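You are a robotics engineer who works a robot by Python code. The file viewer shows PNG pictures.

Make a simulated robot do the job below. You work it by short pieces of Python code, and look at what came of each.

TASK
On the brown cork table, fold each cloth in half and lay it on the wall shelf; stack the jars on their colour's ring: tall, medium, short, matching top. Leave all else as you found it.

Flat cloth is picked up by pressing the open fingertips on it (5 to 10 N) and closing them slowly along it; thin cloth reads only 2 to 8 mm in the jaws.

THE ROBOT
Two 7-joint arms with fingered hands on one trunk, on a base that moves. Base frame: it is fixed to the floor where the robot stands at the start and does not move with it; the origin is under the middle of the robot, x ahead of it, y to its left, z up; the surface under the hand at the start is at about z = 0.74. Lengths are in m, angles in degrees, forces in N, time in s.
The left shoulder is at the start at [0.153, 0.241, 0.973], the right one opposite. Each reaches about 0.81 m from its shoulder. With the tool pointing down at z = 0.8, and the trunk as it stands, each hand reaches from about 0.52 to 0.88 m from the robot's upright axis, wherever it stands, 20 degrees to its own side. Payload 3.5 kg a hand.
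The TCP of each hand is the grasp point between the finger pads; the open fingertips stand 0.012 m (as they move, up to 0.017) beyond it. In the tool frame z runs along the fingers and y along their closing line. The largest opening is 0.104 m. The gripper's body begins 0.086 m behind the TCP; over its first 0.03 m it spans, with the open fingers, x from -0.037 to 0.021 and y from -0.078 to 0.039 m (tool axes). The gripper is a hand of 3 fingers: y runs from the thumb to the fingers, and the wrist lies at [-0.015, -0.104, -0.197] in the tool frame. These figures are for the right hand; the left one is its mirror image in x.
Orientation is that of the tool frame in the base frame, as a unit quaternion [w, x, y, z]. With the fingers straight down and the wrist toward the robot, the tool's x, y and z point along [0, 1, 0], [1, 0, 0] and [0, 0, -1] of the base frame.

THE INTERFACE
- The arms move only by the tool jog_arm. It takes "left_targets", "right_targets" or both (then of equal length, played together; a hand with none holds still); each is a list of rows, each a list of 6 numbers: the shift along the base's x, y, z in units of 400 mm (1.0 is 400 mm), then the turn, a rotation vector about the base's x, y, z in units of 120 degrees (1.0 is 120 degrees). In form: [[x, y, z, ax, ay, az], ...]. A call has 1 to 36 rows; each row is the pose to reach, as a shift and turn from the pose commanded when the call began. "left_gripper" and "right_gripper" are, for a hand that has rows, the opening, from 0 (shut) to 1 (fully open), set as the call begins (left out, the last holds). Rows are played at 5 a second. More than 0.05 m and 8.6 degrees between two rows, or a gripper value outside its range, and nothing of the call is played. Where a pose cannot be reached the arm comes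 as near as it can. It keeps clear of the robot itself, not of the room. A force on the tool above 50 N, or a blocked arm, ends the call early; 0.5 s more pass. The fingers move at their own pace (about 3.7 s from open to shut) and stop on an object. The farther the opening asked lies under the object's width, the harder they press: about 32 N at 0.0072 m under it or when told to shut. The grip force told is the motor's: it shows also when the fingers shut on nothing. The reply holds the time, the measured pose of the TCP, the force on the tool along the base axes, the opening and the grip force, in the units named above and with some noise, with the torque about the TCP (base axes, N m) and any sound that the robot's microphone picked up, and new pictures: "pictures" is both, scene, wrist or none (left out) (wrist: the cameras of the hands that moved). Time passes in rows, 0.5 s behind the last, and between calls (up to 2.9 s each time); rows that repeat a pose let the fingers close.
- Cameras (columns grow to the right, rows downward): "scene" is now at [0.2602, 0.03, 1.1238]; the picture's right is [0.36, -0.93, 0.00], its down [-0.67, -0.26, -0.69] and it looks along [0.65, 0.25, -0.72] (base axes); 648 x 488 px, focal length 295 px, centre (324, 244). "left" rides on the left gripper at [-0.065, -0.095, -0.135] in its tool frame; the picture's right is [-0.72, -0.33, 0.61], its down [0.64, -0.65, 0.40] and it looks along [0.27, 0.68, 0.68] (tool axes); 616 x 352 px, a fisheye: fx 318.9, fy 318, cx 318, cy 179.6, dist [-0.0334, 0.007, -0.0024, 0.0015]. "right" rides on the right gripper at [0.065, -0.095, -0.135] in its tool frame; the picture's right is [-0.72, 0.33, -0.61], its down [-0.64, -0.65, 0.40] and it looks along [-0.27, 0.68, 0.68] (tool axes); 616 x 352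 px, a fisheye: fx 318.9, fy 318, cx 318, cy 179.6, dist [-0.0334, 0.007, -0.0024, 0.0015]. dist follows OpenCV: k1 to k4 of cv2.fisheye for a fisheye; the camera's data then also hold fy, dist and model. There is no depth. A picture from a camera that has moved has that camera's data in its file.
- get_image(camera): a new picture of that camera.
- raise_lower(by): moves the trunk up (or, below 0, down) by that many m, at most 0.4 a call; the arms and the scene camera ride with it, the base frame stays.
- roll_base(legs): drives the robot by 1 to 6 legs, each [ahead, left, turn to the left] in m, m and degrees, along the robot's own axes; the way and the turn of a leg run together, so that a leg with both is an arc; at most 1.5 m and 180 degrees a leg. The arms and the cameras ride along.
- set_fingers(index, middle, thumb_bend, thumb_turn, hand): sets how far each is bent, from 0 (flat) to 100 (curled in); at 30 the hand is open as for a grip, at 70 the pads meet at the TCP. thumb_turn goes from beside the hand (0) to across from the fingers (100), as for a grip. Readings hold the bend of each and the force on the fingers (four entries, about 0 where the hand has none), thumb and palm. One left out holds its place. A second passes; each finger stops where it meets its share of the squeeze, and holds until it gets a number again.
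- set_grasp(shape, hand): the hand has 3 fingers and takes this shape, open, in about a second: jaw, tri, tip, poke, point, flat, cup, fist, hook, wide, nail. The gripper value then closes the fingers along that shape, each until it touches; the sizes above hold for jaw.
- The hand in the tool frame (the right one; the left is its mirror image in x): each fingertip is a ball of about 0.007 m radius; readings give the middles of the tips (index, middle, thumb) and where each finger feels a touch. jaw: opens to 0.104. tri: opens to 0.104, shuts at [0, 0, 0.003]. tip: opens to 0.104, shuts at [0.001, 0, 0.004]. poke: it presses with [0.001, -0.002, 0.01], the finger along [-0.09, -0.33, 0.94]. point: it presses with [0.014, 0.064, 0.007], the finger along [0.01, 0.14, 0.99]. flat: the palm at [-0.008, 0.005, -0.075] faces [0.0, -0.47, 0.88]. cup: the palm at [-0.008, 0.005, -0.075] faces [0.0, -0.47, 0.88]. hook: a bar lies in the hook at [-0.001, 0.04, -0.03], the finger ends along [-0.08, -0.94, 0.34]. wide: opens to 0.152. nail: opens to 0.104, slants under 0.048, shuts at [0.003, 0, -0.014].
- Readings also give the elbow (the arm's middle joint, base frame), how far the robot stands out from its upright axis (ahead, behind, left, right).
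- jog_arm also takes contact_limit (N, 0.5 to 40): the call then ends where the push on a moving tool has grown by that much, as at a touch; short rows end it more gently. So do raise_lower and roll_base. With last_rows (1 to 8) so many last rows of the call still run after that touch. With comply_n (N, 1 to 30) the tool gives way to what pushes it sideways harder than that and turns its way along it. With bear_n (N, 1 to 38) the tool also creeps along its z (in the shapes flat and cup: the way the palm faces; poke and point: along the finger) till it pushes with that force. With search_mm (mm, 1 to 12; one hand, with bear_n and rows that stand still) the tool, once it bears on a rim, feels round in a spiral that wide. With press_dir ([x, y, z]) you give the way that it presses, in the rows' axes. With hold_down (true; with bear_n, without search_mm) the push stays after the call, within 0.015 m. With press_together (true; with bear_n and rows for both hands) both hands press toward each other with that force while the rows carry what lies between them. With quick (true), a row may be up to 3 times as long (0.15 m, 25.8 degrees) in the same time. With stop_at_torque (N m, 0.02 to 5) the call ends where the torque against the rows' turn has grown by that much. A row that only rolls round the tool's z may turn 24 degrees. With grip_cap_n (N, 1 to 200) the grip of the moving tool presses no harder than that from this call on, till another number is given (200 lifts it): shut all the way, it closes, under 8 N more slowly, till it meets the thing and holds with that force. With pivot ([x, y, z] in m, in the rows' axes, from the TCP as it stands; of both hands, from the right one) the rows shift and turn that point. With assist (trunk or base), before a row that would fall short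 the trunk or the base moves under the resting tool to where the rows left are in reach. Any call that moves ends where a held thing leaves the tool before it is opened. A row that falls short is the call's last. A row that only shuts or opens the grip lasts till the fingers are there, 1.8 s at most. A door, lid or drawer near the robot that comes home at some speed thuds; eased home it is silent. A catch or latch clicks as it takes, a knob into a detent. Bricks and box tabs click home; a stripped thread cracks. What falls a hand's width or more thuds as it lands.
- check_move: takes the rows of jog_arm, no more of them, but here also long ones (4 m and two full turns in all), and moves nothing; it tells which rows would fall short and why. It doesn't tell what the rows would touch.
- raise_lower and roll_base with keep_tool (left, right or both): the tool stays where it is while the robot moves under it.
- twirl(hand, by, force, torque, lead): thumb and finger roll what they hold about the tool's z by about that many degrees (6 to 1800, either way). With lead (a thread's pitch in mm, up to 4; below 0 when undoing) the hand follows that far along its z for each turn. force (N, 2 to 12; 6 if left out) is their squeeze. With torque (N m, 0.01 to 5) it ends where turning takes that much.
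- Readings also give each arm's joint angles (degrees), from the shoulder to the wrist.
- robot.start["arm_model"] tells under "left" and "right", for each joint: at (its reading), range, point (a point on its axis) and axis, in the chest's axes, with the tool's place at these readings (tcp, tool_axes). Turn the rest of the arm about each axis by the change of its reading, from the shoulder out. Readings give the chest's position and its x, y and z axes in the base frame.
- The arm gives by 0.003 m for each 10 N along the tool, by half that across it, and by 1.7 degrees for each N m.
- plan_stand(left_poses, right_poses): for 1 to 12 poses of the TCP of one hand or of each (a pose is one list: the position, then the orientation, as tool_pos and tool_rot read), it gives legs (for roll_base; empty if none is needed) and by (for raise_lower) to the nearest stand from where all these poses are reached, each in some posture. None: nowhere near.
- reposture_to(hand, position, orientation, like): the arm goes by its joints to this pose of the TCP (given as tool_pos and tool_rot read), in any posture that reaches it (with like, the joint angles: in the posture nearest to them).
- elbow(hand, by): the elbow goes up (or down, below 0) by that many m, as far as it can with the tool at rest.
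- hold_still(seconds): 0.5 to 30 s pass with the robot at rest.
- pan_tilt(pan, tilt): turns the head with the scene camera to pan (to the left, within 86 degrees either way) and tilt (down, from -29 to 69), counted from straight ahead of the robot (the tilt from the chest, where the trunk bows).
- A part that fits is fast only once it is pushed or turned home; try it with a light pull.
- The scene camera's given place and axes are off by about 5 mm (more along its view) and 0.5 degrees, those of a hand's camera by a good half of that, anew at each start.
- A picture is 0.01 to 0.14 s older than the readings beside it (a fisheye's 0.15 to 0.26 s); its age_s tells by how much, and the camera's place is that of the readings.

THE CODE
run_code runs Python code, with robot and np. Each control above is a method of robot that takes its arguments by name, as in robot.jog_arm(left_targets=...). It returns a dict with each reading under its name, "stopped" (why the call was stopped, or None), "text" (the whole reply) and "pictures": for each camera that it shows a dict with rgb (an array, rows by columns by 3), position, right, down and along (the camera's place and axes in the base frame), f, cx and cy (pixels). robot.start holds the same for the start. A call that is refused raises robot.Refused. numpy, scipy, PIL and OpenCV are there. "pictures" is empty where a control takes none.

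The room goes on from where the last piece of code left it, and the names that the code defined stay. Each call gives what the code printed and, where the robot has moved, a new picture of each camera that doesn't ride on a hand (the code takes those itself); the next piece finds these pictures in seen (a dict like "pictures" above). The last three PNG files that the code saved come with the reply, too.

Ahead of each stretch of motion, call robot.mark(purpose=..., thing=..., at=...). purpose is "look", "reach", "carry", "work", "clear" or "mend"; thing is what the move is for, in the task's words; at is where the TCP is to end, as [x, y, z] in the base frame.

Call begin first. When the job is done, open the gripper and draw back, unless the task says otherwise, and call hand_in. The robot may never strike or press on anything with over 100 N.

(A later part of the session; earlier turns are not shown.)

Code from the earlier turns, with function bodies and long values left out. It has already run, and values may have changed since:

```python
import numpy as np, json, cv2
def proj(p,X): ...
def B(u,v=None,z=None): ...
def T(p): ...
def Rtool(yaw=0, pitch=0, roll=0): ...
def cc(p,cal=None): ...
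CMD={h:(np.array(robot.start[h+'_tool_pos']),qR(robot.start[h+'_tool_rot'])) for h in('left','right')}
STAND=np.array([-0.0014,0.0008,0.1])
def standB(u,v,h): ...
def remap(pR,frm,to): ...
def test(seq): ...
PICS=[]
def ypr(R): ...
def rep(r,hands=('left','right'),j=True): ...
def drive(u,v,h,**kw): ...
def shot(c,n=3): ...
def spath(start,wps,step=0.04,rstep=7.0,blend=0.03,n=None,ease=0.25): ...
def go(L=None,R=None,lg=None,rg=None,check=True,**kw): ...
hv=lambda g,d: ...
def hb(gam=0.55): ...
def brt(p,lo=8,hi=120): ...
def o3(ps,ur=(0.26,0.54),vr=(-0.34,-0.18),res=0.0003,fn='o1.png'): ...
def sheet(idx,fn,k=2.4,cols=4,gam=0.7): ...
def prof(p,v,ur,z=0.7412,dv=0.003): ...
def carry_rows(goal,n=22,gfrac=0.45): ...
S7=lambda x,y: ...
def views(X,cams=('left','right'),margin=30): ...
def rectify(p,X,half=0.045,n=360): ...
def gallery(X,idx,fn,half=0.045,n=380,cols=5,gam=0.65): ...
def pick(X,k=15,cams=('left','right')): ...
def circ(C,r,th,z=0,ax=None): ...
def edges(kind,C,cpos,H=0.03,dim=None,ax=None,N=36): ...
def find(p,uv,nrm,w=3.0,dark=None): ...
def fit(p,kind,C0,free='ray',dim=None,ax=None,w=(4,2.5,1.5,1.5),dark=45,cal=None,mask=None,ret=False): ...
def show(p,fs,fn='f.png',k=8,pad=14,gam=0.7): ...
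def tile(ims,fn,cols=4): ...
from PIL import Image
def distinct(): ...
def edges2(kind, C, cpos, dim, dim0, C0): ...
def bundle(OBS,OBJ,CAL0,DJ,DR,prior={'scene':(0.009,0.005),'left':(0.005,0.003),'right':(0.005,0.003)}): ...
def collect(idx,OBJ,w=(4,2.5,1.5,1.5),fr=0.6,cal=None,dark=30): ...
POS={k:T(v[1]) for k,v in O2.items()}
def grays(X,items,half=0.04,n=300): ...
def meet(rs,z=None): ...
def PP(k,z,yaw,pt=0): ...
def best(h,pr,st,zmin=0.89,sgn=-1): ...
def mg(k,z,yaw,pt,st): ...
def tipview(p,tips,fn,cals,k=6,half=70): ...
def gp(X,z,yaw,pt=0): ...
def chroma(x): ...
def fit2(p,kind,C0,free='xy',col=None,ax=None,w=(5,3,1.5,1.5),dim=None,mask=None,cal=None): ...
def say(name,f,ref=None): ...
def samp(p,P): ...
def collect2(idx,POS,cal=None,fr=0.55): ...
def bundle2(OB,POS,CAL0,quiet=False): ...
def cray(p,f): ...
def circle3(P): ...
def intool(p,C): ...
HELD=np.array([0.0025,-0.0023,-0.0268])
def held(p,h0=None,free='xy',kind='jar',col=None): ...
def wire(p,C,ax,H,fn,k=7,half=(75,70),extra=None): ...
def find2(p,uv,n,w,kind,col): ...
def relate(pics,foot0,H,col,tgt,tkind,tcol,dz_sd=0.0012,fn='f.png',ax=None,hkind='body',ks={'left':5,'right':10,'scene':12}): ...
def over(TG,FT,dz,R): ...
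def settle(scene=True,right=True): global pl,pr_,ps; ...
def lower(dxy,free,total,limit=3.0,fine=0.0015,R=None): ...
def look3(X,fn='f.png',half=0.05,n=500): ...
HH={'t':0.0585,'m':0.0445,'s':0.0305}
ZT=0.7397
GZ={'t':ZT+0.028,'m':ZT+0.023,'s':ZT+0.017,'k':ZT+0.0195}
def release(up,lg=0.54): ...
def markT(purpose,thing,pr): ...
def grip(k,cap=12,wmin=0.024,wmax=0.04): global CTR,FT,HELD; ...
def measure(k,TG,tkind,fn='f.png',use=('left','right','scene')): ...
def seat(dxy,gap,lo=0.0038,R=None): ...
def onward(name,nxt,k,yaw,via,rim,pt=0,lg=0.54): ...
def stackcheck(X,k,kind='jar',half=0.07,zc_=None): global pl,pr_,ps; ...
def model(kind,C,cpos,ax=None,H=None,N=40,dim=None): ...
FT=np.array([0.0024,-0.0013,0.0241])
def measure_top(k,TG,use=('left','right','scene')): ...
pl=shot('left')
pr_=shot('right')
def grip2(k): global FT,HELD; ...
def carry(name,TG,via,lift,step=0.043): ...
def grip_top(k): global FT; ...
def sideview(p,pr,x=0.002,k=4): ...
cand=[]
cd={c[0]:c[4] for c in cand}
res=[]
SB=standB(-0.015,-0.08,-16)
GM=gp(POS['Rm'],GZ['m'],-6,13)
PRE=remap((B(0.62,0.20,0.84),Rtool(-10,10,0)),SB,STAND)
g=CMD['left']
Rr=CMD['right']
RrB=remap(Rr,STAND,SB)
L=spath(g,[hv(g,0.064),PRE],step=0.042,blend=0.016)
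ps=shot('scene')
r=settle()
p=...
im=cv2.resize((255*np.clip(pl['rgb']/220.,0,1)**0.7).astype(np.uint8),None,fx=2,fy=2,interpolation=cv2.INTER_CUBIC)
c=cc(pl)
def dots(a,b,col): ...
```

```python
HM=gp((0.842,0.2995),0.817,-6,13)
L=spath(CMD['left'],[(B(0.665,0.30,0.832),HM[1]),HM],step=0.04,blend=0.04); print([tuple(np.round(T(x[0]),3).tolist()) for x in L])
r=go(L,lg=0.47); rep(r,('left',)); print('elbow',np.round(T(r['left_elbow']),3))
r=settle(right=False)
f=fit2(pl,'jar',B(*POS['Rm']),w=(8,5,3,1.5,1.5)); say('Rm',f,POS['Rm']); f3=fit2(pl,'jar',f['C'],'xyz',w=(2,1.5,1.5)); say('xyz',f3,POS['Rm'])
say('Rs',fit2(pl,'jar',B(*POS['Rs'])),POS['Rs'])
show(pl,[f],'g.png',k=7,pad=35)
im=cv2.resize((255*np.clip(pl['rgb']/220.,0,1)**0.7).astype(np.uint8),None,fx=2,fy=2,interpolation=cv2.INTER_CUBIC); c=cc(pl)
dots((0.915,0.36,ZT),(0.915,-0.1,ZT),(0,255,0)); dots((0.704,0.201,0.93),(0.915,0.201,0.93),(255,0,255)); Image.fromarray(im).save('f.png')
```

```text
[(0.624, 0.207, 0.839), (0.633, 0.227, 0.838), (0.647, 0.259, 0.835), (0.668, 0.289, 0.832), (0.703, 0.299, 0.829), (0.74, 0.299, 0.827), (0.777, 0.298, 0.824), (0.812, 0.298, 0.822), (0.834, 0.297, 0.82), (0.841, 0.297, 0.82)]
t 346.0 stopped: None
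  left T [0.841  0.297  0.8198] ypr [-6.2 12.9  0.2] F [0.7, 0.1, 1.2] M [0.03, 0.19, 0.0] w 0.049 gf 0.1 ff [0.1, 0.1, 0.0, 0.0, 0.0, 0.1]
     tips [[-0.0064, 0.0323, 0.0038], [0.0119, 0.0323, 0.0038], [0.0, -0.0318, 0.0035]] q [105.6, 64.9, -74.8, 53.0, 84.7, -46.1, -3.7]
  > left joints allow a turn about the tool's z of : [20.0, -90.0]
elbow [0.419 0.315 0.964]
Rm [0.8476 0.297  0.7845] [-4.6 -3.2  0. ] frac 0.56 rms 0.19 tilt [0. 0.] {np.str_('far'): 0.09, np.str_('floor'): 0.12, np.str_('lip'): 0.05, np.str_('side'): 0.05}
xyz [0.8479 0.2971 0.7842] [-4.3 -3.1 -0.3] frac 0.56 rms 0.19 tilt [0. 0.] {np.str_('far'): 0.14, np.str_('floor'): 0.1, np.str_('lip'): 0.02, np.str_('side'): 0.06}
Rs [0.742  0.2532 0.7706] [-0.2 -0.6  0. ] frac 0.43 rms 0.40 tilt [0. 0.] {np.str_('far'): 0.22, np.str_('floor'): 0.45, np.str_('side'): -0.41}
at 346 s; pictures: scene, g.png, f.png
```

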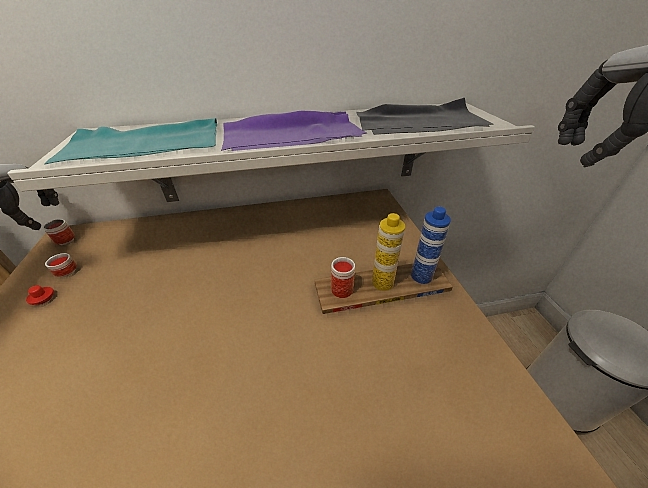

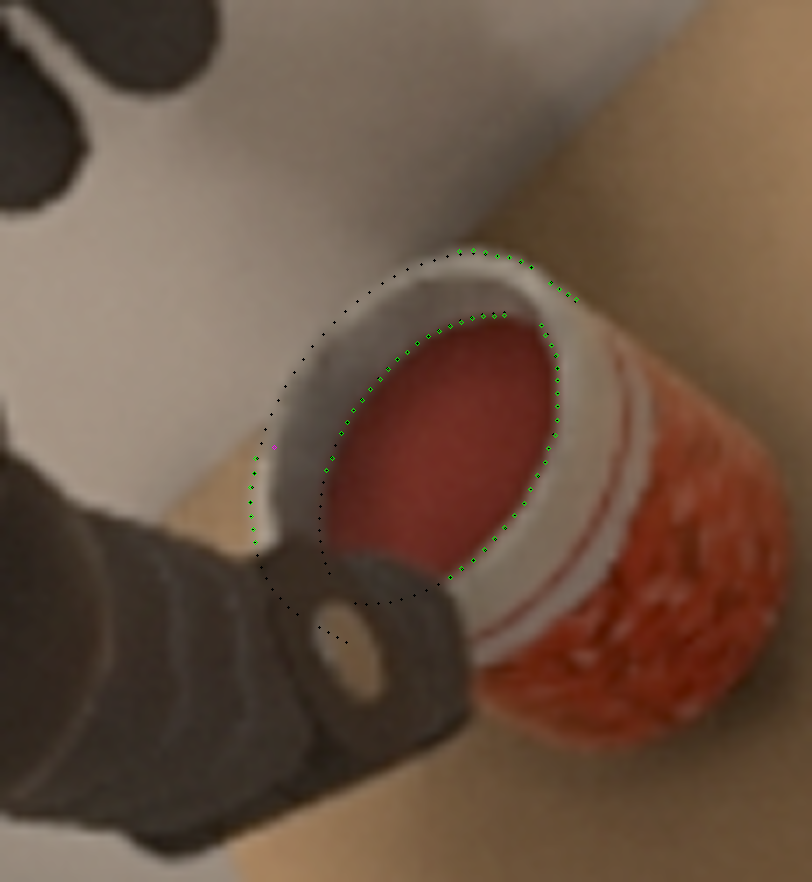

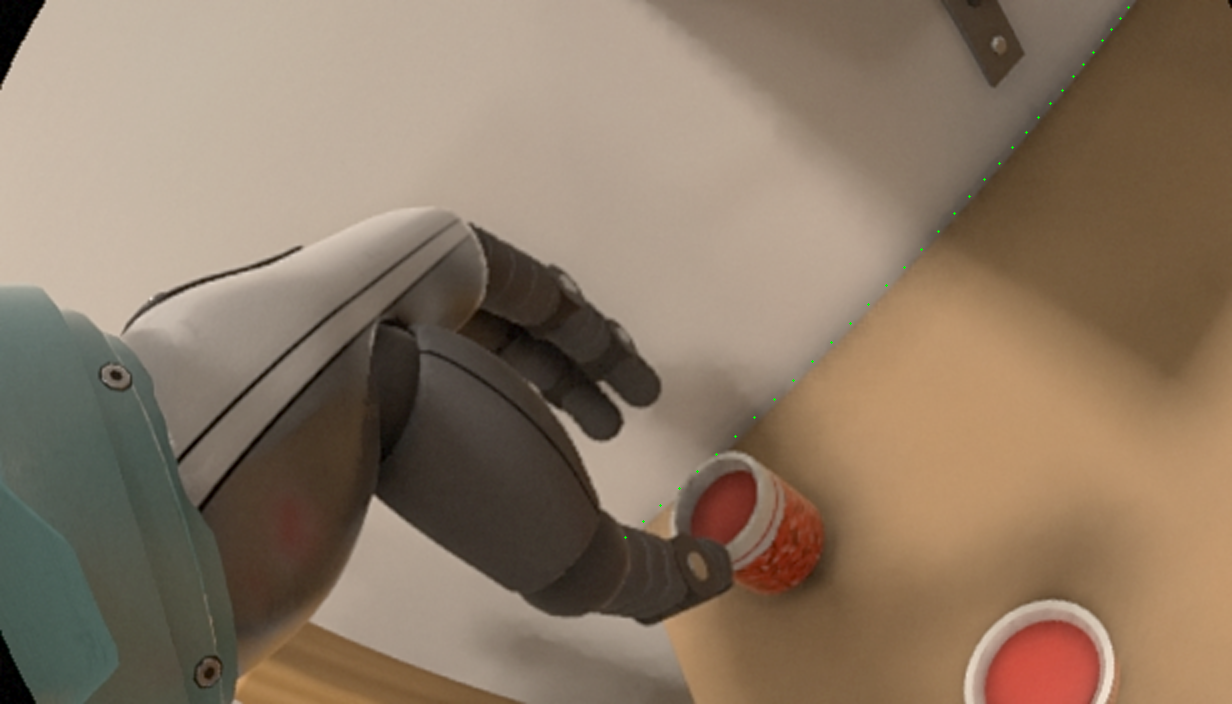

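```python
POS['Rm'][:2]=(0.8477,0.297); POS['Rs'][:2]=(0.742,0.2532)
GM=gp(POS['Rm'],GZ['m'],-6,10)
r=go(spath(CMD['left'],[hv(GM,0.042),GM],step=0.012,blend=0.008,ease=0.15),contact_limit=4); rep(r,('left',),j=False)
assert not r['stopped']
pl=shot('left'); f=fit2(pl,'jar',B(*POS['Rm'])); say('Rm',f,POS['Rm'])
r=grip2('Rm'); print(r['left_fingertips'],r.get('left_touch'))
pl=PICS[-1]; pr=pl['tool']; f=fit2(pl,'jar',B(*POS['Rm'])); say('rim',f,POS['Rm']); b=fit2(pl,'body',B(*POS['Rm'][:2],ZT),col='R',dim={'H':HH['m']}); say('foot',b,np.r_[POS['Rm'][:2],ZT]); print(FT,HELD)
show(pl,[f,b],'g.png',k=7,pad=25);
```

```text
t 349.2 stopped: None
  left T [0.8472 0.295  0.7663] ypr [-6.1  9.7 -0.1] F [0.8, -0.2, 1.1] M [0.07, 0.2, 0.04] w 0.049 gf 0.0 ff [0.0, 0.0, 0.0, 0.1, 0.1, 0.1]
  > left joints allow a turn about the tool's z of : [10.0, -80.0]
Rm [0.8481 0.2971 0.7845] [0.4 0.1 0. ] frac 0.47 rms 0.27 tilt [0. 0.] {np.str_('far'): 0.17, np.str_('floor'): 0.02, np.str_('lip'): -0.07, np.str_('side'): -0.05}
grip t 350.8 w 0.0321 gf 8.7 [4.3, 3.1, 0.1, 0.0, 6.9, 0.0] F [0.9, -0.4, 1.1] centre [ 3.8 -0.7] 24.4 TCP [0.8472 0.295  0.7659]
held [  2.4   3.4 -18. ] frac 0.41 rms 0.31
[[-0.0059, 0.0217, 0.0039], [0.0113, 0.0225, 0.0035], [0.0004, -0.0249, 0.0029]] [[-0.004, 0.0168, 0.0034], [0.0088, 0.0175, 0.0033], [-0.0006, -0.0192, 0.0038]]
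rim [0.8473 0.2974 0.7845] [-0.4  0.4  0. ] frac 0.42 rms 0.29 tilt [0. 0.] {np.str_('far'): 0.15, np.str_('floor'): -0.24, np.str_('lip'): -0.12, np.str_('side'): -0.12}
foot [0.848  0.2963 0.7397] [ 0.3 -0.7  0. ] frac 0.39 rms 0.26 tilt [0. 0.] {np.str_('bot'): 0.03, np.str_('wall'): 0.12}
[ 0.0025 -0.0044  0.0258] [ 0.0023  0.0032 -0.0181]
at 351 s; pictures: scene, g.png
```

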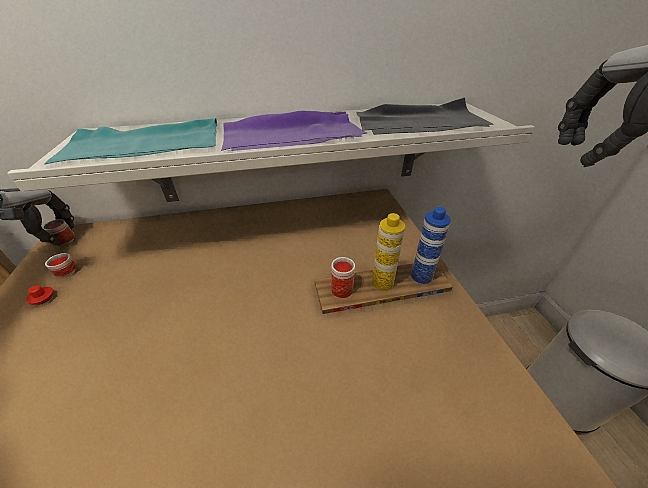

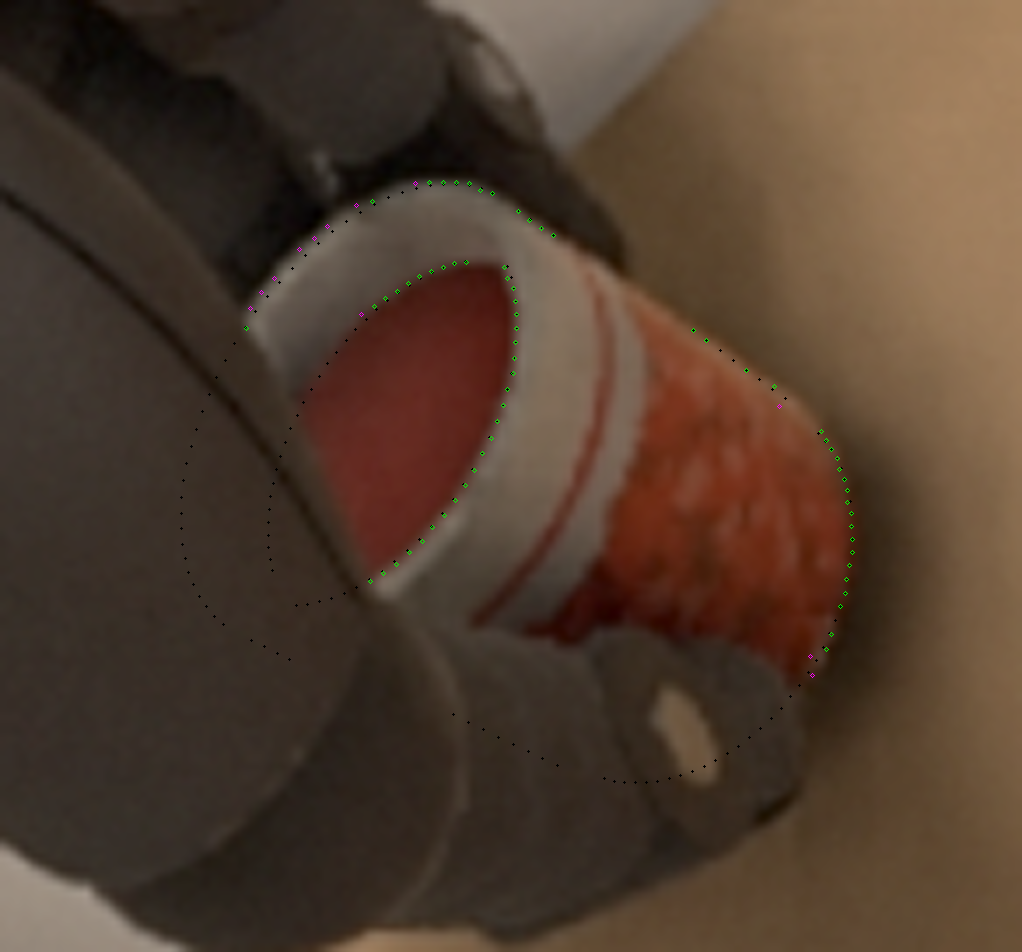

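```python
RP=Rtool(-17,9.8,0); TG=B(0.5763,-0.2502,0.8098); H1=over(TG,FT,0.020,RP); markT('carry','medium red jar',hv(H1,-0.026)); g=CMD['left']
W=[(g[0]+B(-0.003,0,0.05),g[1]),(B(0.64,0.295,0.825),g[1]),(B(0.595,0.05,0.85),Rtool(-13,9.8,0)),(B(0.58,-0.19,H1[0][2]+0.012),RP),hv(H1,0.012),H1]
L=spath(g,W,step=0.044,blend=[0.03,0.05,0.05,0.04,0.012],ease=0.18); print([tuple(np.round(T(x[0]),3).tolist()) for x in L])
r=go(L); rep(r,('left',),j=False); print('elbow',np.round(T(r['left_elbow']),3))
d,o=measure('Rm',TG,'jar',use=('left','scene'))
```

```text
[(0.847, 0.295, 0.771), (0.846, 0.295, 0.788), (0.834, 0.295, 0.812), (0.796, 0.295, 0.818), (0.752, 0.295, 0.82), (0.709, 0.295, 0.822), (0.665, 0.291, 0.824), (0.635, 0.261, 0.828), (0.626, 0.218, 0.833), (0.618, 0.175, 0.837), (0.61, 0.132, 0.842), (0.602, 0.089, 0.846), (0.596, 0.046, 0.85), (0.592, 0.002, 0.854), (0.589, -0.042, 0.857), (0.587, -0.085, 0.86), (0.584, -0.129, 0.863), (0.581, -0.173, 0.866), (0.578, -0.212, 0.868), (0.576, -0.239, 0.868), (0.576, -0.253, 0.861), (0.576, -0.253, 0.856)]
t 355.5 stopped: None
  left T [ 0.5756 -0.253   0.8559] ypr [-16.9   9.8   0.1] F [1.0, 0.1, 0.7] M [0.06, 0.2, -0.02] w 0.032 gf 8.3 ff [4.3, 3.2, 0.1, 0.0, 7.3, 0.0]
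  > left_touch : [[-0.0036, 0.0169, 0.0026], [0.0086, 0.0181, 0.0029], [0.0012, -0.0182, 0.0039]]
  > left joints allow a turn about the tool's z of : [160.0, -110.0]
elbow [0.499 0.072 0.983]
held [  3.2   3.3 -18.1] frac 0.20 rms 0.37
tips centre [ 4.5 -0.8] FT [ 2.5 -4.4 25.8] F [0.89, -0.19, 0.76]
left  foot-target [ 1.1 -1.1 20.1] target [ 0.576  -0.2503  0.8098] frac 0.38 0.46 rms 0.29 0.32 az 12 el 47
scene foot-target [-0.3 -0.2 20.1] target [ 0.576  -0.2504  0.8098] frac 0.71 0.44 rms 0.19 0.20 az -17 el 43
all   [ 1.6 -0.9 19.2] sd [0.9 0.3 0.9]
foot in tool [ 1.9 -3.5 25.9]
by map [ 0.  -0.3 20.1]
at 356 s; pictures: scene, f.png
```

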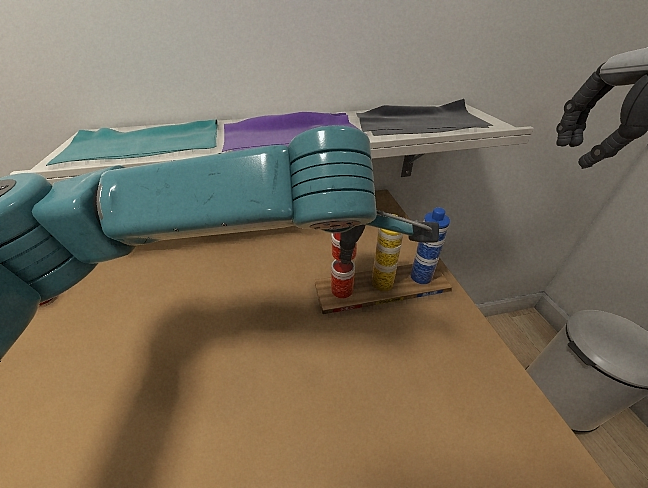

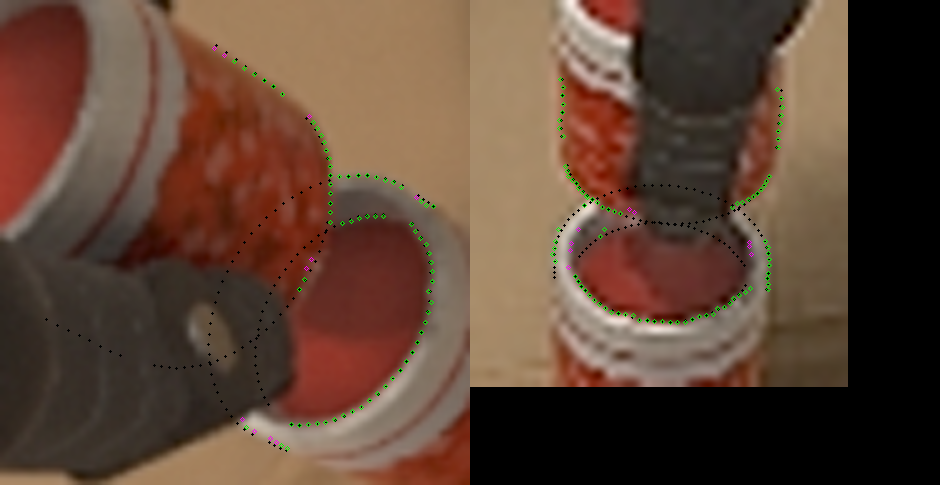

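```python
r=seat((-0.0005,0.0004),0.0201)
rim=(CMD['left'][0]+CMD['left'][1]@HELD)[2]; print('rim',rim)
r=onward('medium red jar','short red jar','Rs',-4,[(0.595,0.08,0.85),(0.645,0.255,0.82)],rim+0.006,lg=0.5)
r=settle(right=False)
say('Rm',fit2(ps,'jar',B(0.5763,-0.2502,0.8487),w=(4,2.5,1.5)))
f=fit2(pl,'jar',B(*POS['Rs'])); say('Rs',f,POS['Rs']); say('Rk',fit2(pl,'top',B(*POS['Rk'][:2],ZT),col='R'),POS['Rk'])
tile([cv2.resize((255*np.clip(pl['rgb'][130:352,250:472]/220.,0,1)**0.7).astype(np.uint8),(700,700),interpolation=cv2.INTER_CUBIC),(255*np.clip(rectify(ps,(0.5765,-0.325,0.82),0.12,700)[0]/220.,0,1)**0.7).astype(np.uint8)],'f.png',2)
```

```text
went down 25.6 mm
t 359.2 stopped: stopped in row 12 (left hand): the force on the tool changed by as much as was asked; the commanded pose now lies on the row's line, as far along as the tool got
  left T [ 0.5754 -0.2523  0.8304] ypr [-16.9   9.8   0.1] F [0.2, -0.6, 2.0] M [0.1, 0.14, 0.03] w 0.0316 gf 11.5 ff [6.3, 4.0, 0.0, 0.1, 9.5, 0.1]
  > left_touch : [[-0.0047, 0.019, 0.0023], [0.0088, 0.0187, 0.003], [0.0002, -0.0188, 0.0038]]
  > left joints allow a turn about the tool's z of : [160.0, -110.0]
  > stopped in row 12 (left hand) : the force on the tool changed by as much as was asked; the commanded pose now lies on the row's line, as far along as the tool got
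depth in the rim 5.5 mm
rim 0.8487747350989974
open 0.051 0.0 360.6
[(0.575, -0.252, 0.834), (0.575, -0.252, 0.843), (0.575, -0.252, 0.859), (0.575, -0.25, 0.882), (0.577, -0.223, 0.885), (0.579, -0.188, 0.881), (0.581, -0.15, 0.877), (0.584, -0.111, 0.872), (0.586, -0.073, 0.868), (0.588, -0.034, 0.863), (0.591, 0.004, 0.859), (0.593, 0.043, 0.854), (0.597, 0.081, 0.849), (0.606, 0.118, 0.843), (0.616, 0.155, 0.837), (0.627, 0.192, 0.831), (0.639, 0.228, 0.824), (0.667, 0.252, 0.817), (0.702, 0.253, 0.811), (0.73, 0.251, 0.806), (0.742, 0.251, 0.789), (0.742, 0.251, 0.773), (0.742, 0.251, 0.763), (0.742, 0.251, 0.76)]
t 365.8 stopped: None
  left T [0.7421 0.2507 0.7594] ypr [-4.1  0.1  0.1] F [-0.3, -0.4, 0.4] M [0.08, 0.01, 0.04] w 0.0515 gf 0.0 ff [0.0, 0.0, 0.1, 0.0, 0.0, 0.1]
  > left joints allow a turn about the tool's z of : [60.0, -120.0]
elbow [0.371 0.355 0.955]
Rm [ 0.5769 -0.2499  0.8487]  frac 0.93 rms 0.18 tilt [0. 0.] {np.str_('far'): 0.11, np.str_('floor'): 0.22, np.str_('lip'): -0.0, np.str_('side'): -0.15}
Rs [0.7417 0.253  0.7706] [-0.3 -0.2  0. ] frac 0.52 rms 0.27 tilt [0. 0.] {np.str_('far'): 0.14, np.str_('floor'): 0.2, np.str_('lip'): -0.07, np.str_('side'): -0.2}
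Rk [0.6767 0.2638 0.7397] [  0.7   0.1 -25.8] frac 0.45 rms 0.37 tilt [0. 0.] {np.str_('disc'): 0.21, np.str_('under'): 0.0}
at 366 s; pictures: scene, f.png
```

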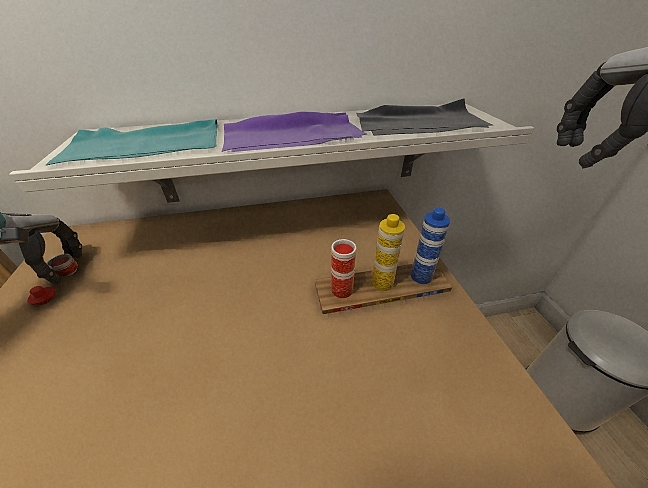

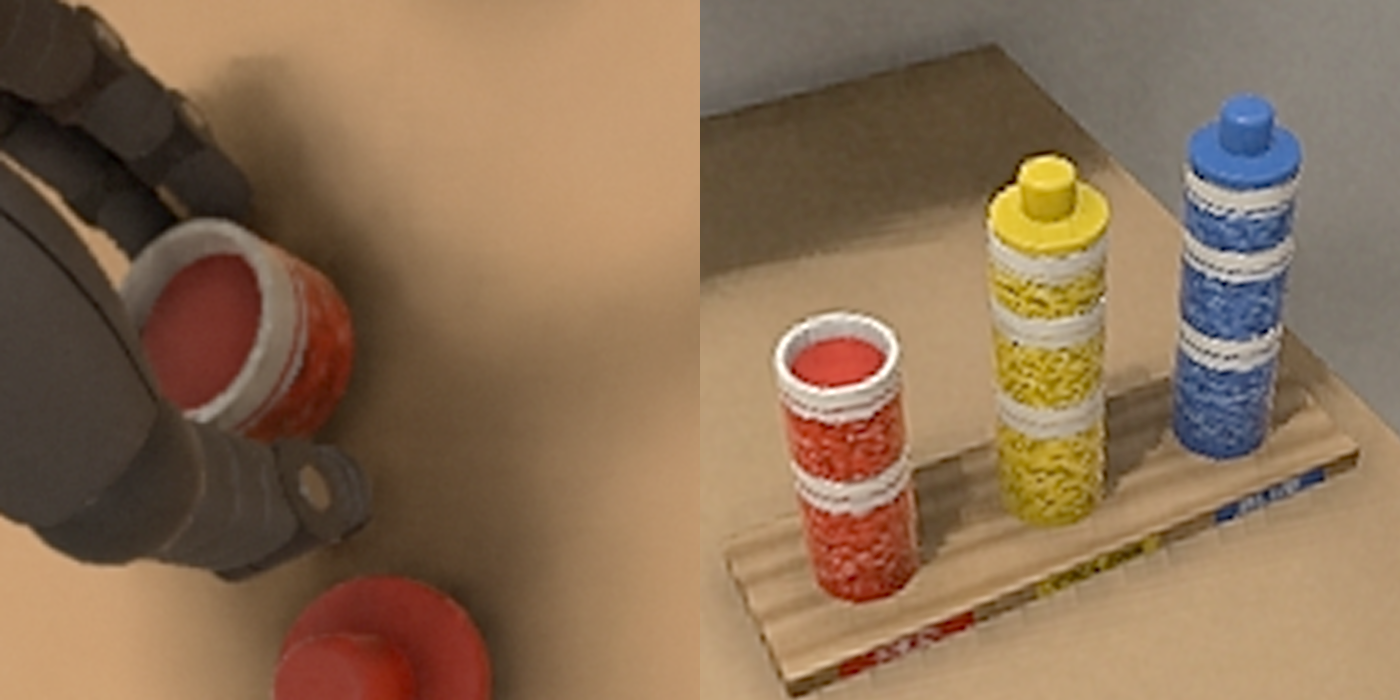

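```python
RP=Rtool(-17,0,0); POS['Rk'][:2]=(0.6763,0.2638)
r=grip2('Rs'); FT[0]-=0.0003
TG=B(0.5768,-0.25,0.8487); H1=over(TG,FT,0.020,RP); markT('carry','short red jar',hv(H1,-0.026)); g=CMD['left']
W=[hv(g,0.055),(B(0.625,0.255,0.825),Rtool(-8,0,0)),(B(0.59,0.03,0.865),Rtool(-13,0,0)),(B(0.58,-0.19,H1[0][2]+0.012),RP),hv(H1,0.012),H1]
L=spath(g,W,step=0.044,blend=[0.025,0.04,0.05,0.04,0.012],ease=0.18); print([tuple(np.round(T(x[0]),3).tolist()) for x in L])
r=go(L); rep(r,('left',),j=False); print('elbow',np.round(T(r['left_elbow']),3))
d,o=measure('Rs',TG,'jar',use=('left','scene'))
```

```text
grip t 368.0 w 0.0309 gf 8.9 [4.8, 4.0, 0.1, 0.1, 8.5, 0.1] F [0.0, -0.6, 0.4] centre [ 3.3 -1. ] 24.2 TCP [0.742  0.2506 0.7596]
held [  2.6  -1.  -10.6] frac 0.40 rms 0.25
[(0.742, 0.251, 0.766), (0.742, 0.251, 0.785), (0.731, 0.251, 0.813), (0.689, 0.253, 0.819), (0.646, 0.251, 0.824), (0.62, 0.221, 0.831), (0.613, 0.178, 0.839), (0.607, 0.136, 0.846), (0.6, 0.094, 0.854), (0.594, 0.052, 0.861), (0.589, 0.009, 0.868), (0.587, -0.034, 0.875), (0.585, -0.077, 0.882), (0.583, -0.119, 0.889), (0.581, -0.162, 0.896), (0.579, -0.204, 0.9), (0.578, -0.236, 0.901), (0.577, -0.252, 0.895), (0.577, -0.252, 0.889)]
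t 372.3 stopped: None
  left T [ 0.5776 -0.2525  0.8885] ypr [-17.   -0.1  -0.1] F [0.0, -0.5, 0.2] M [0.1, 0.02, 0.03] w 0.0299 gf 8.4 ff [4.1, 4.9, 0.1, 0.0, 8.1, 0.0]
  > left_touch : [[-0.0043, 0.0158, 0.0034], [0.0087, 0.0171, 0.0043], [0.0021, -0.0206, 0.0028]]
  > left joints allow a turn about the tool's z of : [130.0, -80.0]
elbow [0.496 0.06  1.004]
held [  3.3  -2.  -10.6] frac 0.38 rms 0.24
tips centre [ 4.  -1.8] FT [ 2.2 -1.2 19.9] F [0.15, -0.5, 0.28]
left  foot-target [-0.3  0.3 19.8] target [ 0.5767 -0.2498  0.8487] frac 0.23 0.27 rms 0.26 0.27 az 17 el 54
scene foot-target [ 0.1  0.6 19.8] target [ 0.5759 -0.2493  0.8487] frac 0.70 0.51 rms 0.21 0.25 az -17 el 40
all   [-0.2  0.4 19.7] sd [0.7 0.3 0.8]
foot in tool [ 2.5 -1.9 19.9]
by map [ 0.2 -0.1 19.8]
at 373 s; pictures: scene, f.png
```

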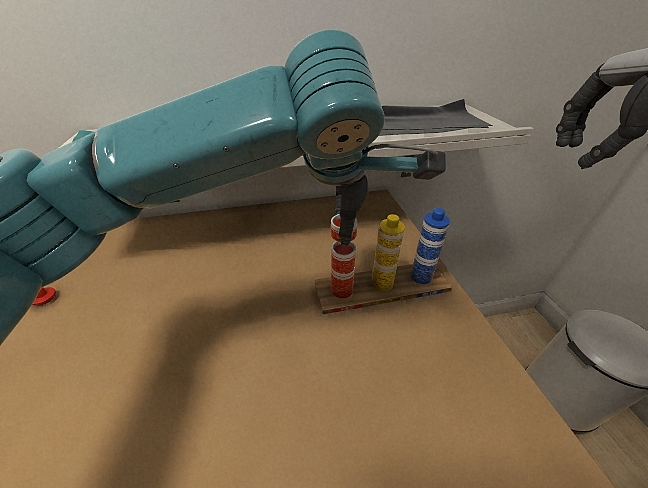

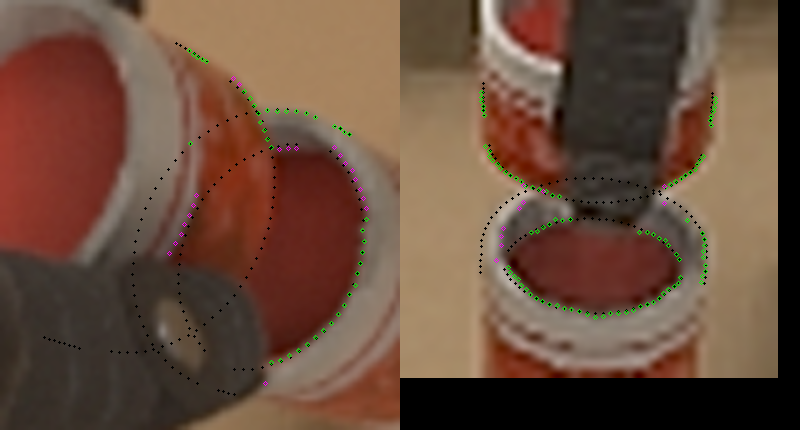

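```python
r=seat((0.0001,-0.0006),0.0198)
rim=(CMD['left'][0]+CMD['left'][1]@HELD)[2]; print('rim',rim)
GC=np.array([0.0028,0.0,0.003])
r=onward('short red jar','red top','Rk',-8,[(0.60,0.10,0.85),(0.635,0.24,0.815)],rim,lg=0.5)
ps=shot('scene'); pl=shot('left')
say('Rs',fit2(ps,'jar',B(0.5768,-0.25,0.8737),w=(4,2.5,1.5))); say('Rk',fit2(pl,'top',B(*POS['Rk'][:2],ZT-0.002),col='R'),POS['Rk'])
tile([cv2.resize((255*np.clip(pl['rgb'][130:352,250:472]/220.,0,1)**0.7).astype(np.uint8),(700,700),interpolation=cv2.INTER_CUBIC),(255*np.clip(rectify(ps,(0.5765,-0.325,0.82),0.12,700)[0]/220.,0,1)**0.7).astype(np.uint8)],'f.png',2)
```

```text
went down 24.9 mm
t 375.8 stopped: stopped in row 12 (left hand): the force on the tool changed by as much as was asked; the commanded pose now lies on the row's line, as far along as the tool got
  left T [ 0.5772 -0.2533  0.8635] ypr [-17.1  -0.1  -0.2] F [0.1, -0.7, 1.1] M [0.14, 0.02, 0.05] w 0.0299 gf 10.4 ff [5.1, 5.1, 0.0, 0.0, 9.9, 0.0]
  > left_touch : [[-0.0047, 0.0158, 0.004], [0.0104, 0.0159, 0.0046], [0.0014, -0.0191, 0.0029]]
  > left joints allow a turn about the tool's z of : [130.0, -90.0]
  > stopped in row 12 (left hand) : the force on the tool changed by as much as was asked; the commanded pose now lies on the row's line, as far along as the tool got
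depth in the rim 5.1 mm
rim 0.8740944935971158
open 0.0512 0.1 377.1
[(0.577, -0.253, 0.867), (0.577, -0.253, 0.879), (0.577, -0.253, 0.897), (0.579, -0.231, 0.904), (0.581, -0.198, 0.899), (0.583, -0.159, 0.893), (0.586, -0.12, 0.886), (0.588, -0.081, 0.88), (0.591, -0.042, 0.873), (0.593, -0.004, 0.867), (0.596, 0.035, 0.861), (0.599, 0.074, 0.854), (0.604, 0.112, 0.847), (0.612, 0.15, 0.838), (0.622, 0.187, 0.828), (0.633, 0.223, 0.819), (0.652, 0.249, 0.809), (0.673, 0.259, 0.797), (0.676, 0.261, 0.779), (0.676, 0.261, 0.767), (0.676, 0.261, 0.764)]
t 381.6 stopped: None
  left T [0.6759 0.2609 0.7633] ypr [-7.9  0.   0.3] F [0.1, -0.6, 0.3] M [0.1, 0.04, 0.05] w 0.0513 gf 0.1 ff [0.0, 0.0, 0.0, 0.0, 0.0, 0.0]
  > left joints allow a turn about the tool's z of : [100.0, -160.0]
elbow [0.313 0.387 0.973]
Rs [ 0.5768 -0.2501  0.8737]  frac 0.94 rms 0.18 tilt [0. 0.] {np.str_('far'): 0.04, np.str_('floor'): 0.21, np.str_('lip'): 0.04, np.str_('side'): -0.2}
Rk [0.6751 0.2623 0.7377] [ -1.2  -1.5 -27.8] frac 0.70 rms 0.31 tilt [0. 0.] {np.str_('disc'): 0.23, np.str_('knob'): 0.2, np.str_('under'): 0.16}
at 382 s; pictures: scene, f.png
```

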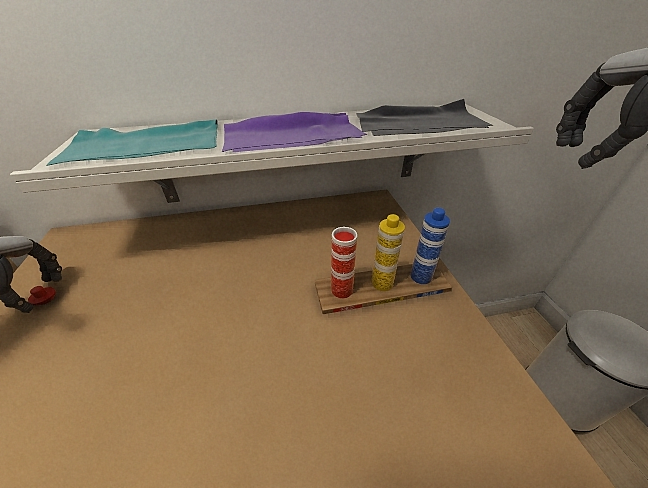

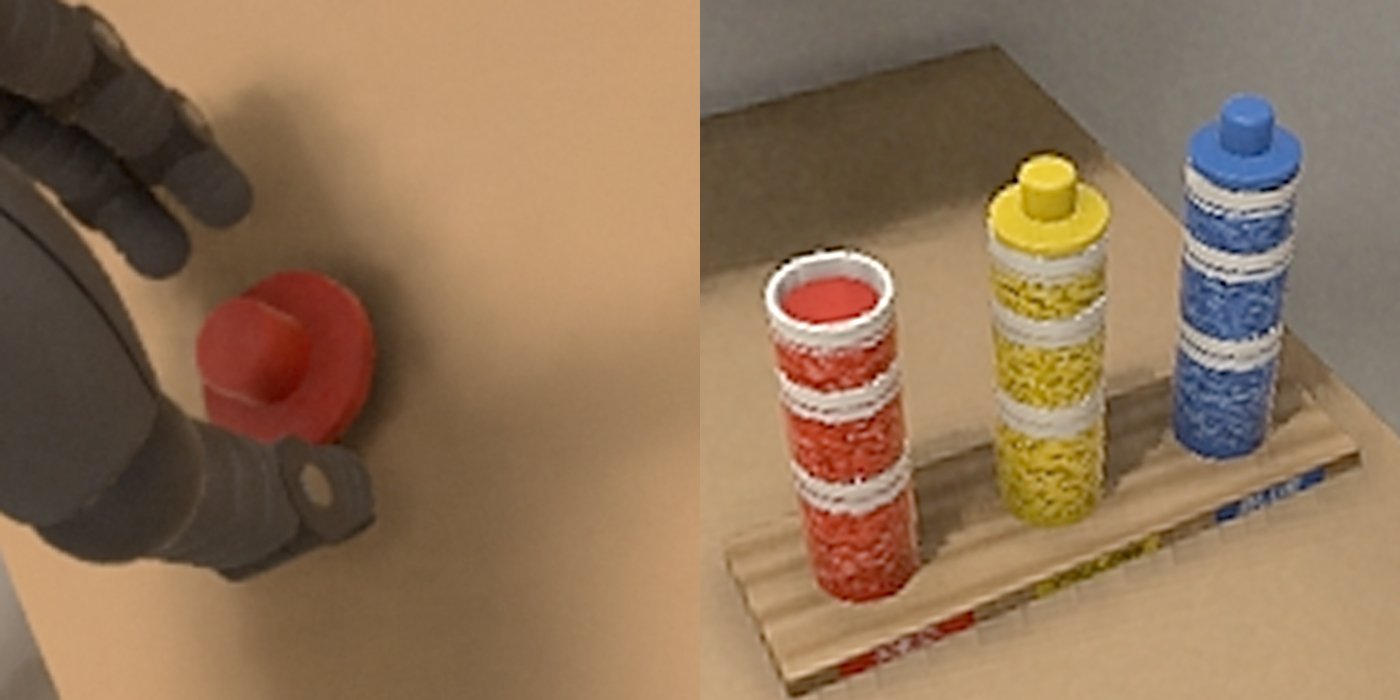

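```python
r=grip_top('Rk')
TG=B(0.5768,-0.25,0.8737); H1=over(TG,FT,0.020,RP); markT('carry','red top',hv(H1,-0.026)); g=CMD['left']
W=[hv(g,0.035),(B(0.62,0.18,0.83),Rtool(-10,0,0)),(B(0.58,-0.18,H1[0][2]+0.012),RP),hv(H1,0.012),H1]
L=spath(g,W,step=0.044,blend=[0.02,0.05,0.04,0.012],ease=0.2); print([tuple(np.round(T(x[0]),3).tolist()) for x in L])
r=go(L); rep(r,('left',),j=False)
d,o=measure_top('Rk',TG,use=('left','scene'))
```

```text
grip 384.0 0.008 5.6 [3.8, 3.8, 0.0, 0.0, 5.8, 0.1] [ 3.6 -0.2] [-0.2, -0.5, 0.5]
Rk [0.6752 0.2636 0.7397]  frac 0.43 rms 0.16 tilt [0. 0.] {np.str_('disc'): 0.1, np.str_('under'): 0.01}
[ 2.2 -0.9 23.9]
[(0.676, 0.261, 0.77), (0.675, 0.26, 0.789), (0.661, 0.24, 0.807), (0.639, 0.206, 0.82), (0.622, 0.169, 0.832), (0.614, 0.128, 0.844), (0.61, 0.086, 0.856), (0.605, 0.045, 0.867), (0.6, 0.004, 0.879), (0.596, -0.038, 0.89), (0.591, -0.079, 0.902), (0.587, -0.121, 0.913), (0.582, -0.163, 0.924), (0.579, -0.204, 0.929), (0.577, -0.236, 0.93), (0.577, -0.253, 0.924), (0.577, -0.253, 0.918)]
t 387.9 stopped: None
  left T [ 0.5769 -0.2524  0.9176] ypr [-17.    0.2  -0.3] F [0.3, -0.8, 0.3] M [0.13, 0.06, 0.04] w 0.0071 gf 5.7 ff [2.8, 4.1, 0.1, 0.0, 5.7, 0.1]
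  > left_touch : [[-0.0015, 0.0055, 0.0035], [0.009, 0.0083, 0.0049], [0.0024, -0.0092, 0.0043]]
  > left joints allow a turn about the tool's z of : [120.0, -80.0]
tips [ 4.4 -0.4] [2.8, 4.1, 0.0, 0.1, 5.9, 0.0]
left  foot-target [ 1.4  1.2 19.5] target [ 0.5764 -0.2504  0.8737] frac 0.28 0.35 rms 0.34 0.28 az 17 el 54
scene foot-target [-0.9  1.9 19.5] target [ 0.5767 -0.25    0.8737] frac 0.47 0.44 rms 0.26 0.16 az -17 el 37
all   [ 1.9  1.4 18.3] sd [0.6 0.3 0.8]
foot in tool [ 3.2 -0.3 23.9] by map [ 0.4  0.3 19.5]
at 388 s; pictures: scene, f.png, g.png
```

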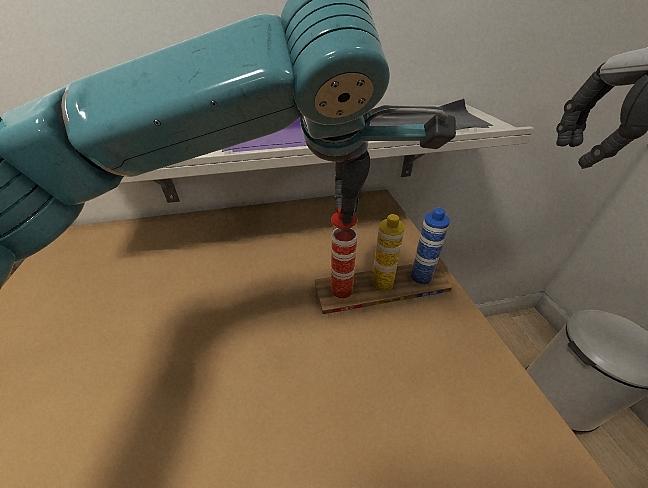

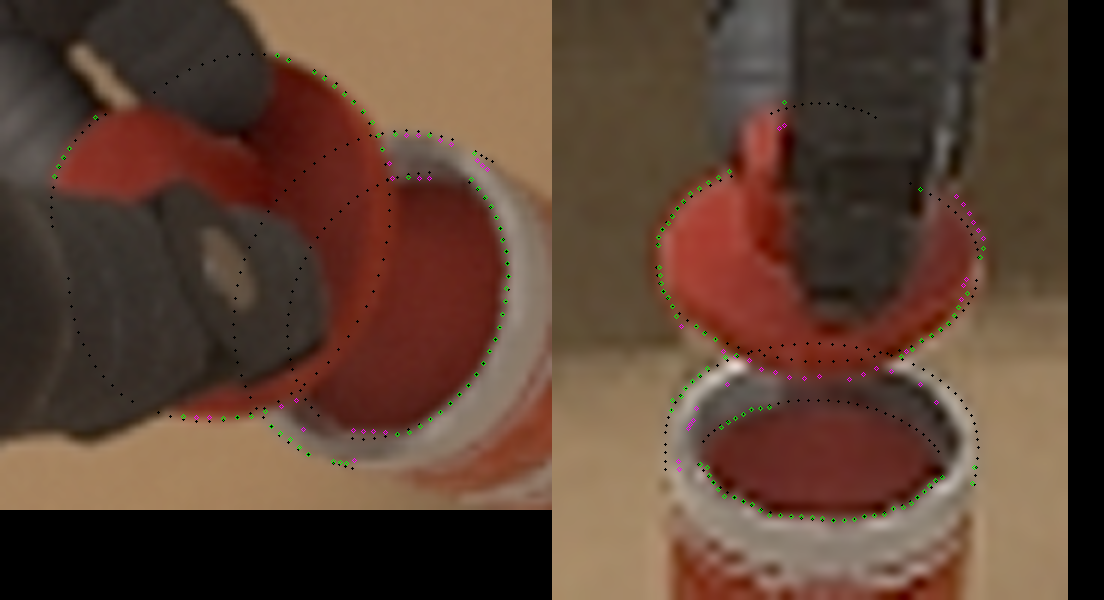

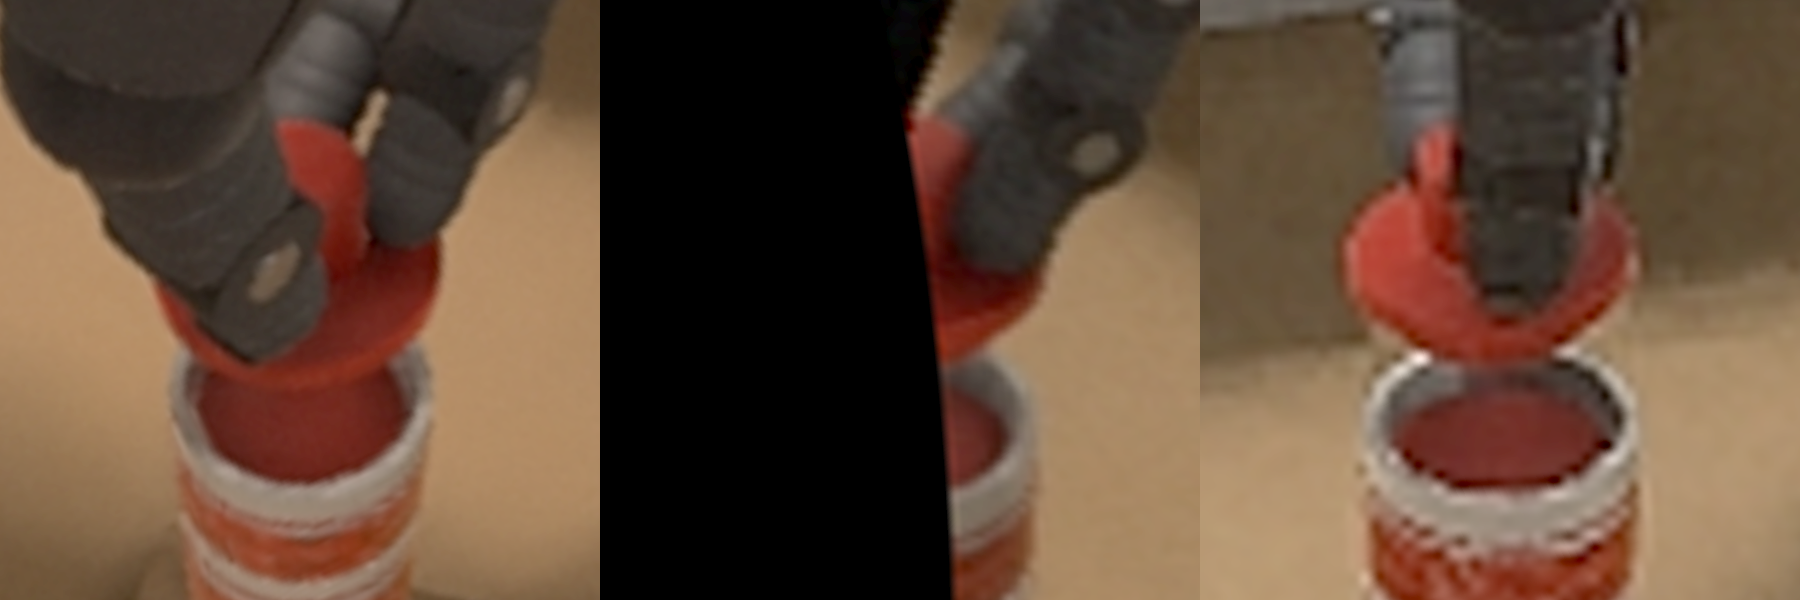

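```python
r=seat((-0.0009,-0.0011),0.0195,lo=0.0033)
g=CMD['left']; END=(B(0.52,0.06,0.98),Rtool(-15,10,0)); markT('clear','red top',END); release(0.04,0.5)
L=spath(g,[hv(g,0.05),END],step=0.042,blend=0.02); print([tuple(np.round(T(x[0]),3).tolist()) for x in L])
r=go(L); rep(r,j=False)
r=settle()
for k,v in(('R',-0.25),('Y',-0.3243),('B',-0.3997)):
    for p in(pl,pr_,ps):
        try:
            f=fit2(p,'top',B(0.577,v,0.868),col=k,w=(4,2.5,1.5))
            if f and f['frac']>0.35: say(k+' '+p['cam'],f)
        except Exception as e: pass
tile([(255*np.clip(rectify(p,(0.5765,-0.325,0.82),0.12,800)[0]/220.,0,1)**0.7).astype(np.uint8) for p in(pl,ps)],'f.png',2)
Image.fromarray(ps['rgb']).resize((1944,1464),Image.LANCZOS).crop((0,180,1944,1050)).save('g.png')
```

```text
went down 22.9 mm
t 391.2 stopped: stopped in row 12 (left hand): the force on the tool changed by as much as was asked; the commanded pose now lies on the row's line, as far along as the tool got
  left T [ 0.5759 -0.2534  0.8942] ypr [-17.    0.2   0.2] F [0.1, -0.5, -0.1] M [0.09, 0.04, 0.04] w 0.009 gf 8.2 ff [4.7, 6.0, 0.1, 0.0, 8.3, 0.0]
  > left_touch : [[-0.0019, 0.006, 0.0034], [0.0086, 0.0076, 0.0042], [0.0016, -0.0093, 0.0042]]
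  > left joints allow a turn about the tool's z of : [130.0, -80.0]
  > stopped in row 12 (left hand) : the force on the tool changed by as much as was asked; the commanded pose now lies on the row's line, as far along as the tool got
depth in the rim 3.4 mm
open 0.0493 0.0 392.7
[(0.576, -0.253, 0.901), (0.576, -0.253, 0.921), (0.573, -0.237, 0.946), (0.566, -0.197, 0.951), (0.559, -0.157, 0.955), (0.552, -0.118, 0.96), (0.545, -0.078, 0.964), (0.538, -0.039, 0.969), (0.531, 0.001, 0.973), (0.525, 0.034, 0.977), (0.521, 0.053, 0.979), (0.52, 0.06, 0.98)]
t 395.4 stopped: None
  left T [0.5199 0.0601 0.9797] ypr [-15.    9.7  -0.1] F [0.7, -0.2, 0.8] M [0.09, 0.16, 0.01] w 0.0495 gf 0.1 ff [0.0, 0.0, 0.0, 0.0, 0.0, 0.0]
  right T [ 0.5296 -0.5353  1.0002] ypr [-8.2 14.2  0.1] F [-0.1, -0.3, 0.1] M [0.05, -0.02, 0.0] w 0.0248 gf 0.2 ff [0.0, 0.0, 0.0, 0.0, 0.1, 0.0]
  > left joints allow a turn about the tool's z of : [210.0, -80.0]
R left [ 0.5796 -0.2539  0.868 ]  frac 0.61 rms 0.23 tilt [0. 0.] {np.str_('disc'): 0.13, np.str_('knob'): 0.23, np.str_('under'): 0.11}
R scene [ 0.5765 -0.2496  0.868 ]  frac 0.58 rms 0.30 tilt [0. 0.] {np.str_('disc'): 0.19, np.str_('under'): 0.17}
Y right [ 0.5768 -0.3247  0.868 ]  frac 0.70 rms 0.27 tilt [0. 0.] {np.str_('disc'): 0.11, np.str_('knob'): 0.25, np.str_('under'): 0.13}
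Y scene [ 0.5758 -0.3237  0.868 ]  frac 0.45 rms 0.28 tilt [0. 0.] {np.str_('disc'): 0.09, np.str_('under'): 0.12}
B right [ 0.5775 -0.3998  0.868 ]  frac 0.56 rms 0.24 tilt [0. 0.] {np.str_('disc'): 0.25, np.str_('under'): 0.01}
B scene [ 0.5777 -0.3997  0.868 ]  frac 0.38 rms 0.31 tilt [0. 0.] {np.str_('disc'): 0.25, np.str_('knob'): 0.41, np.str_('under'): 0.05}
at 396 s; pictures: scene, f.png, g.png
```

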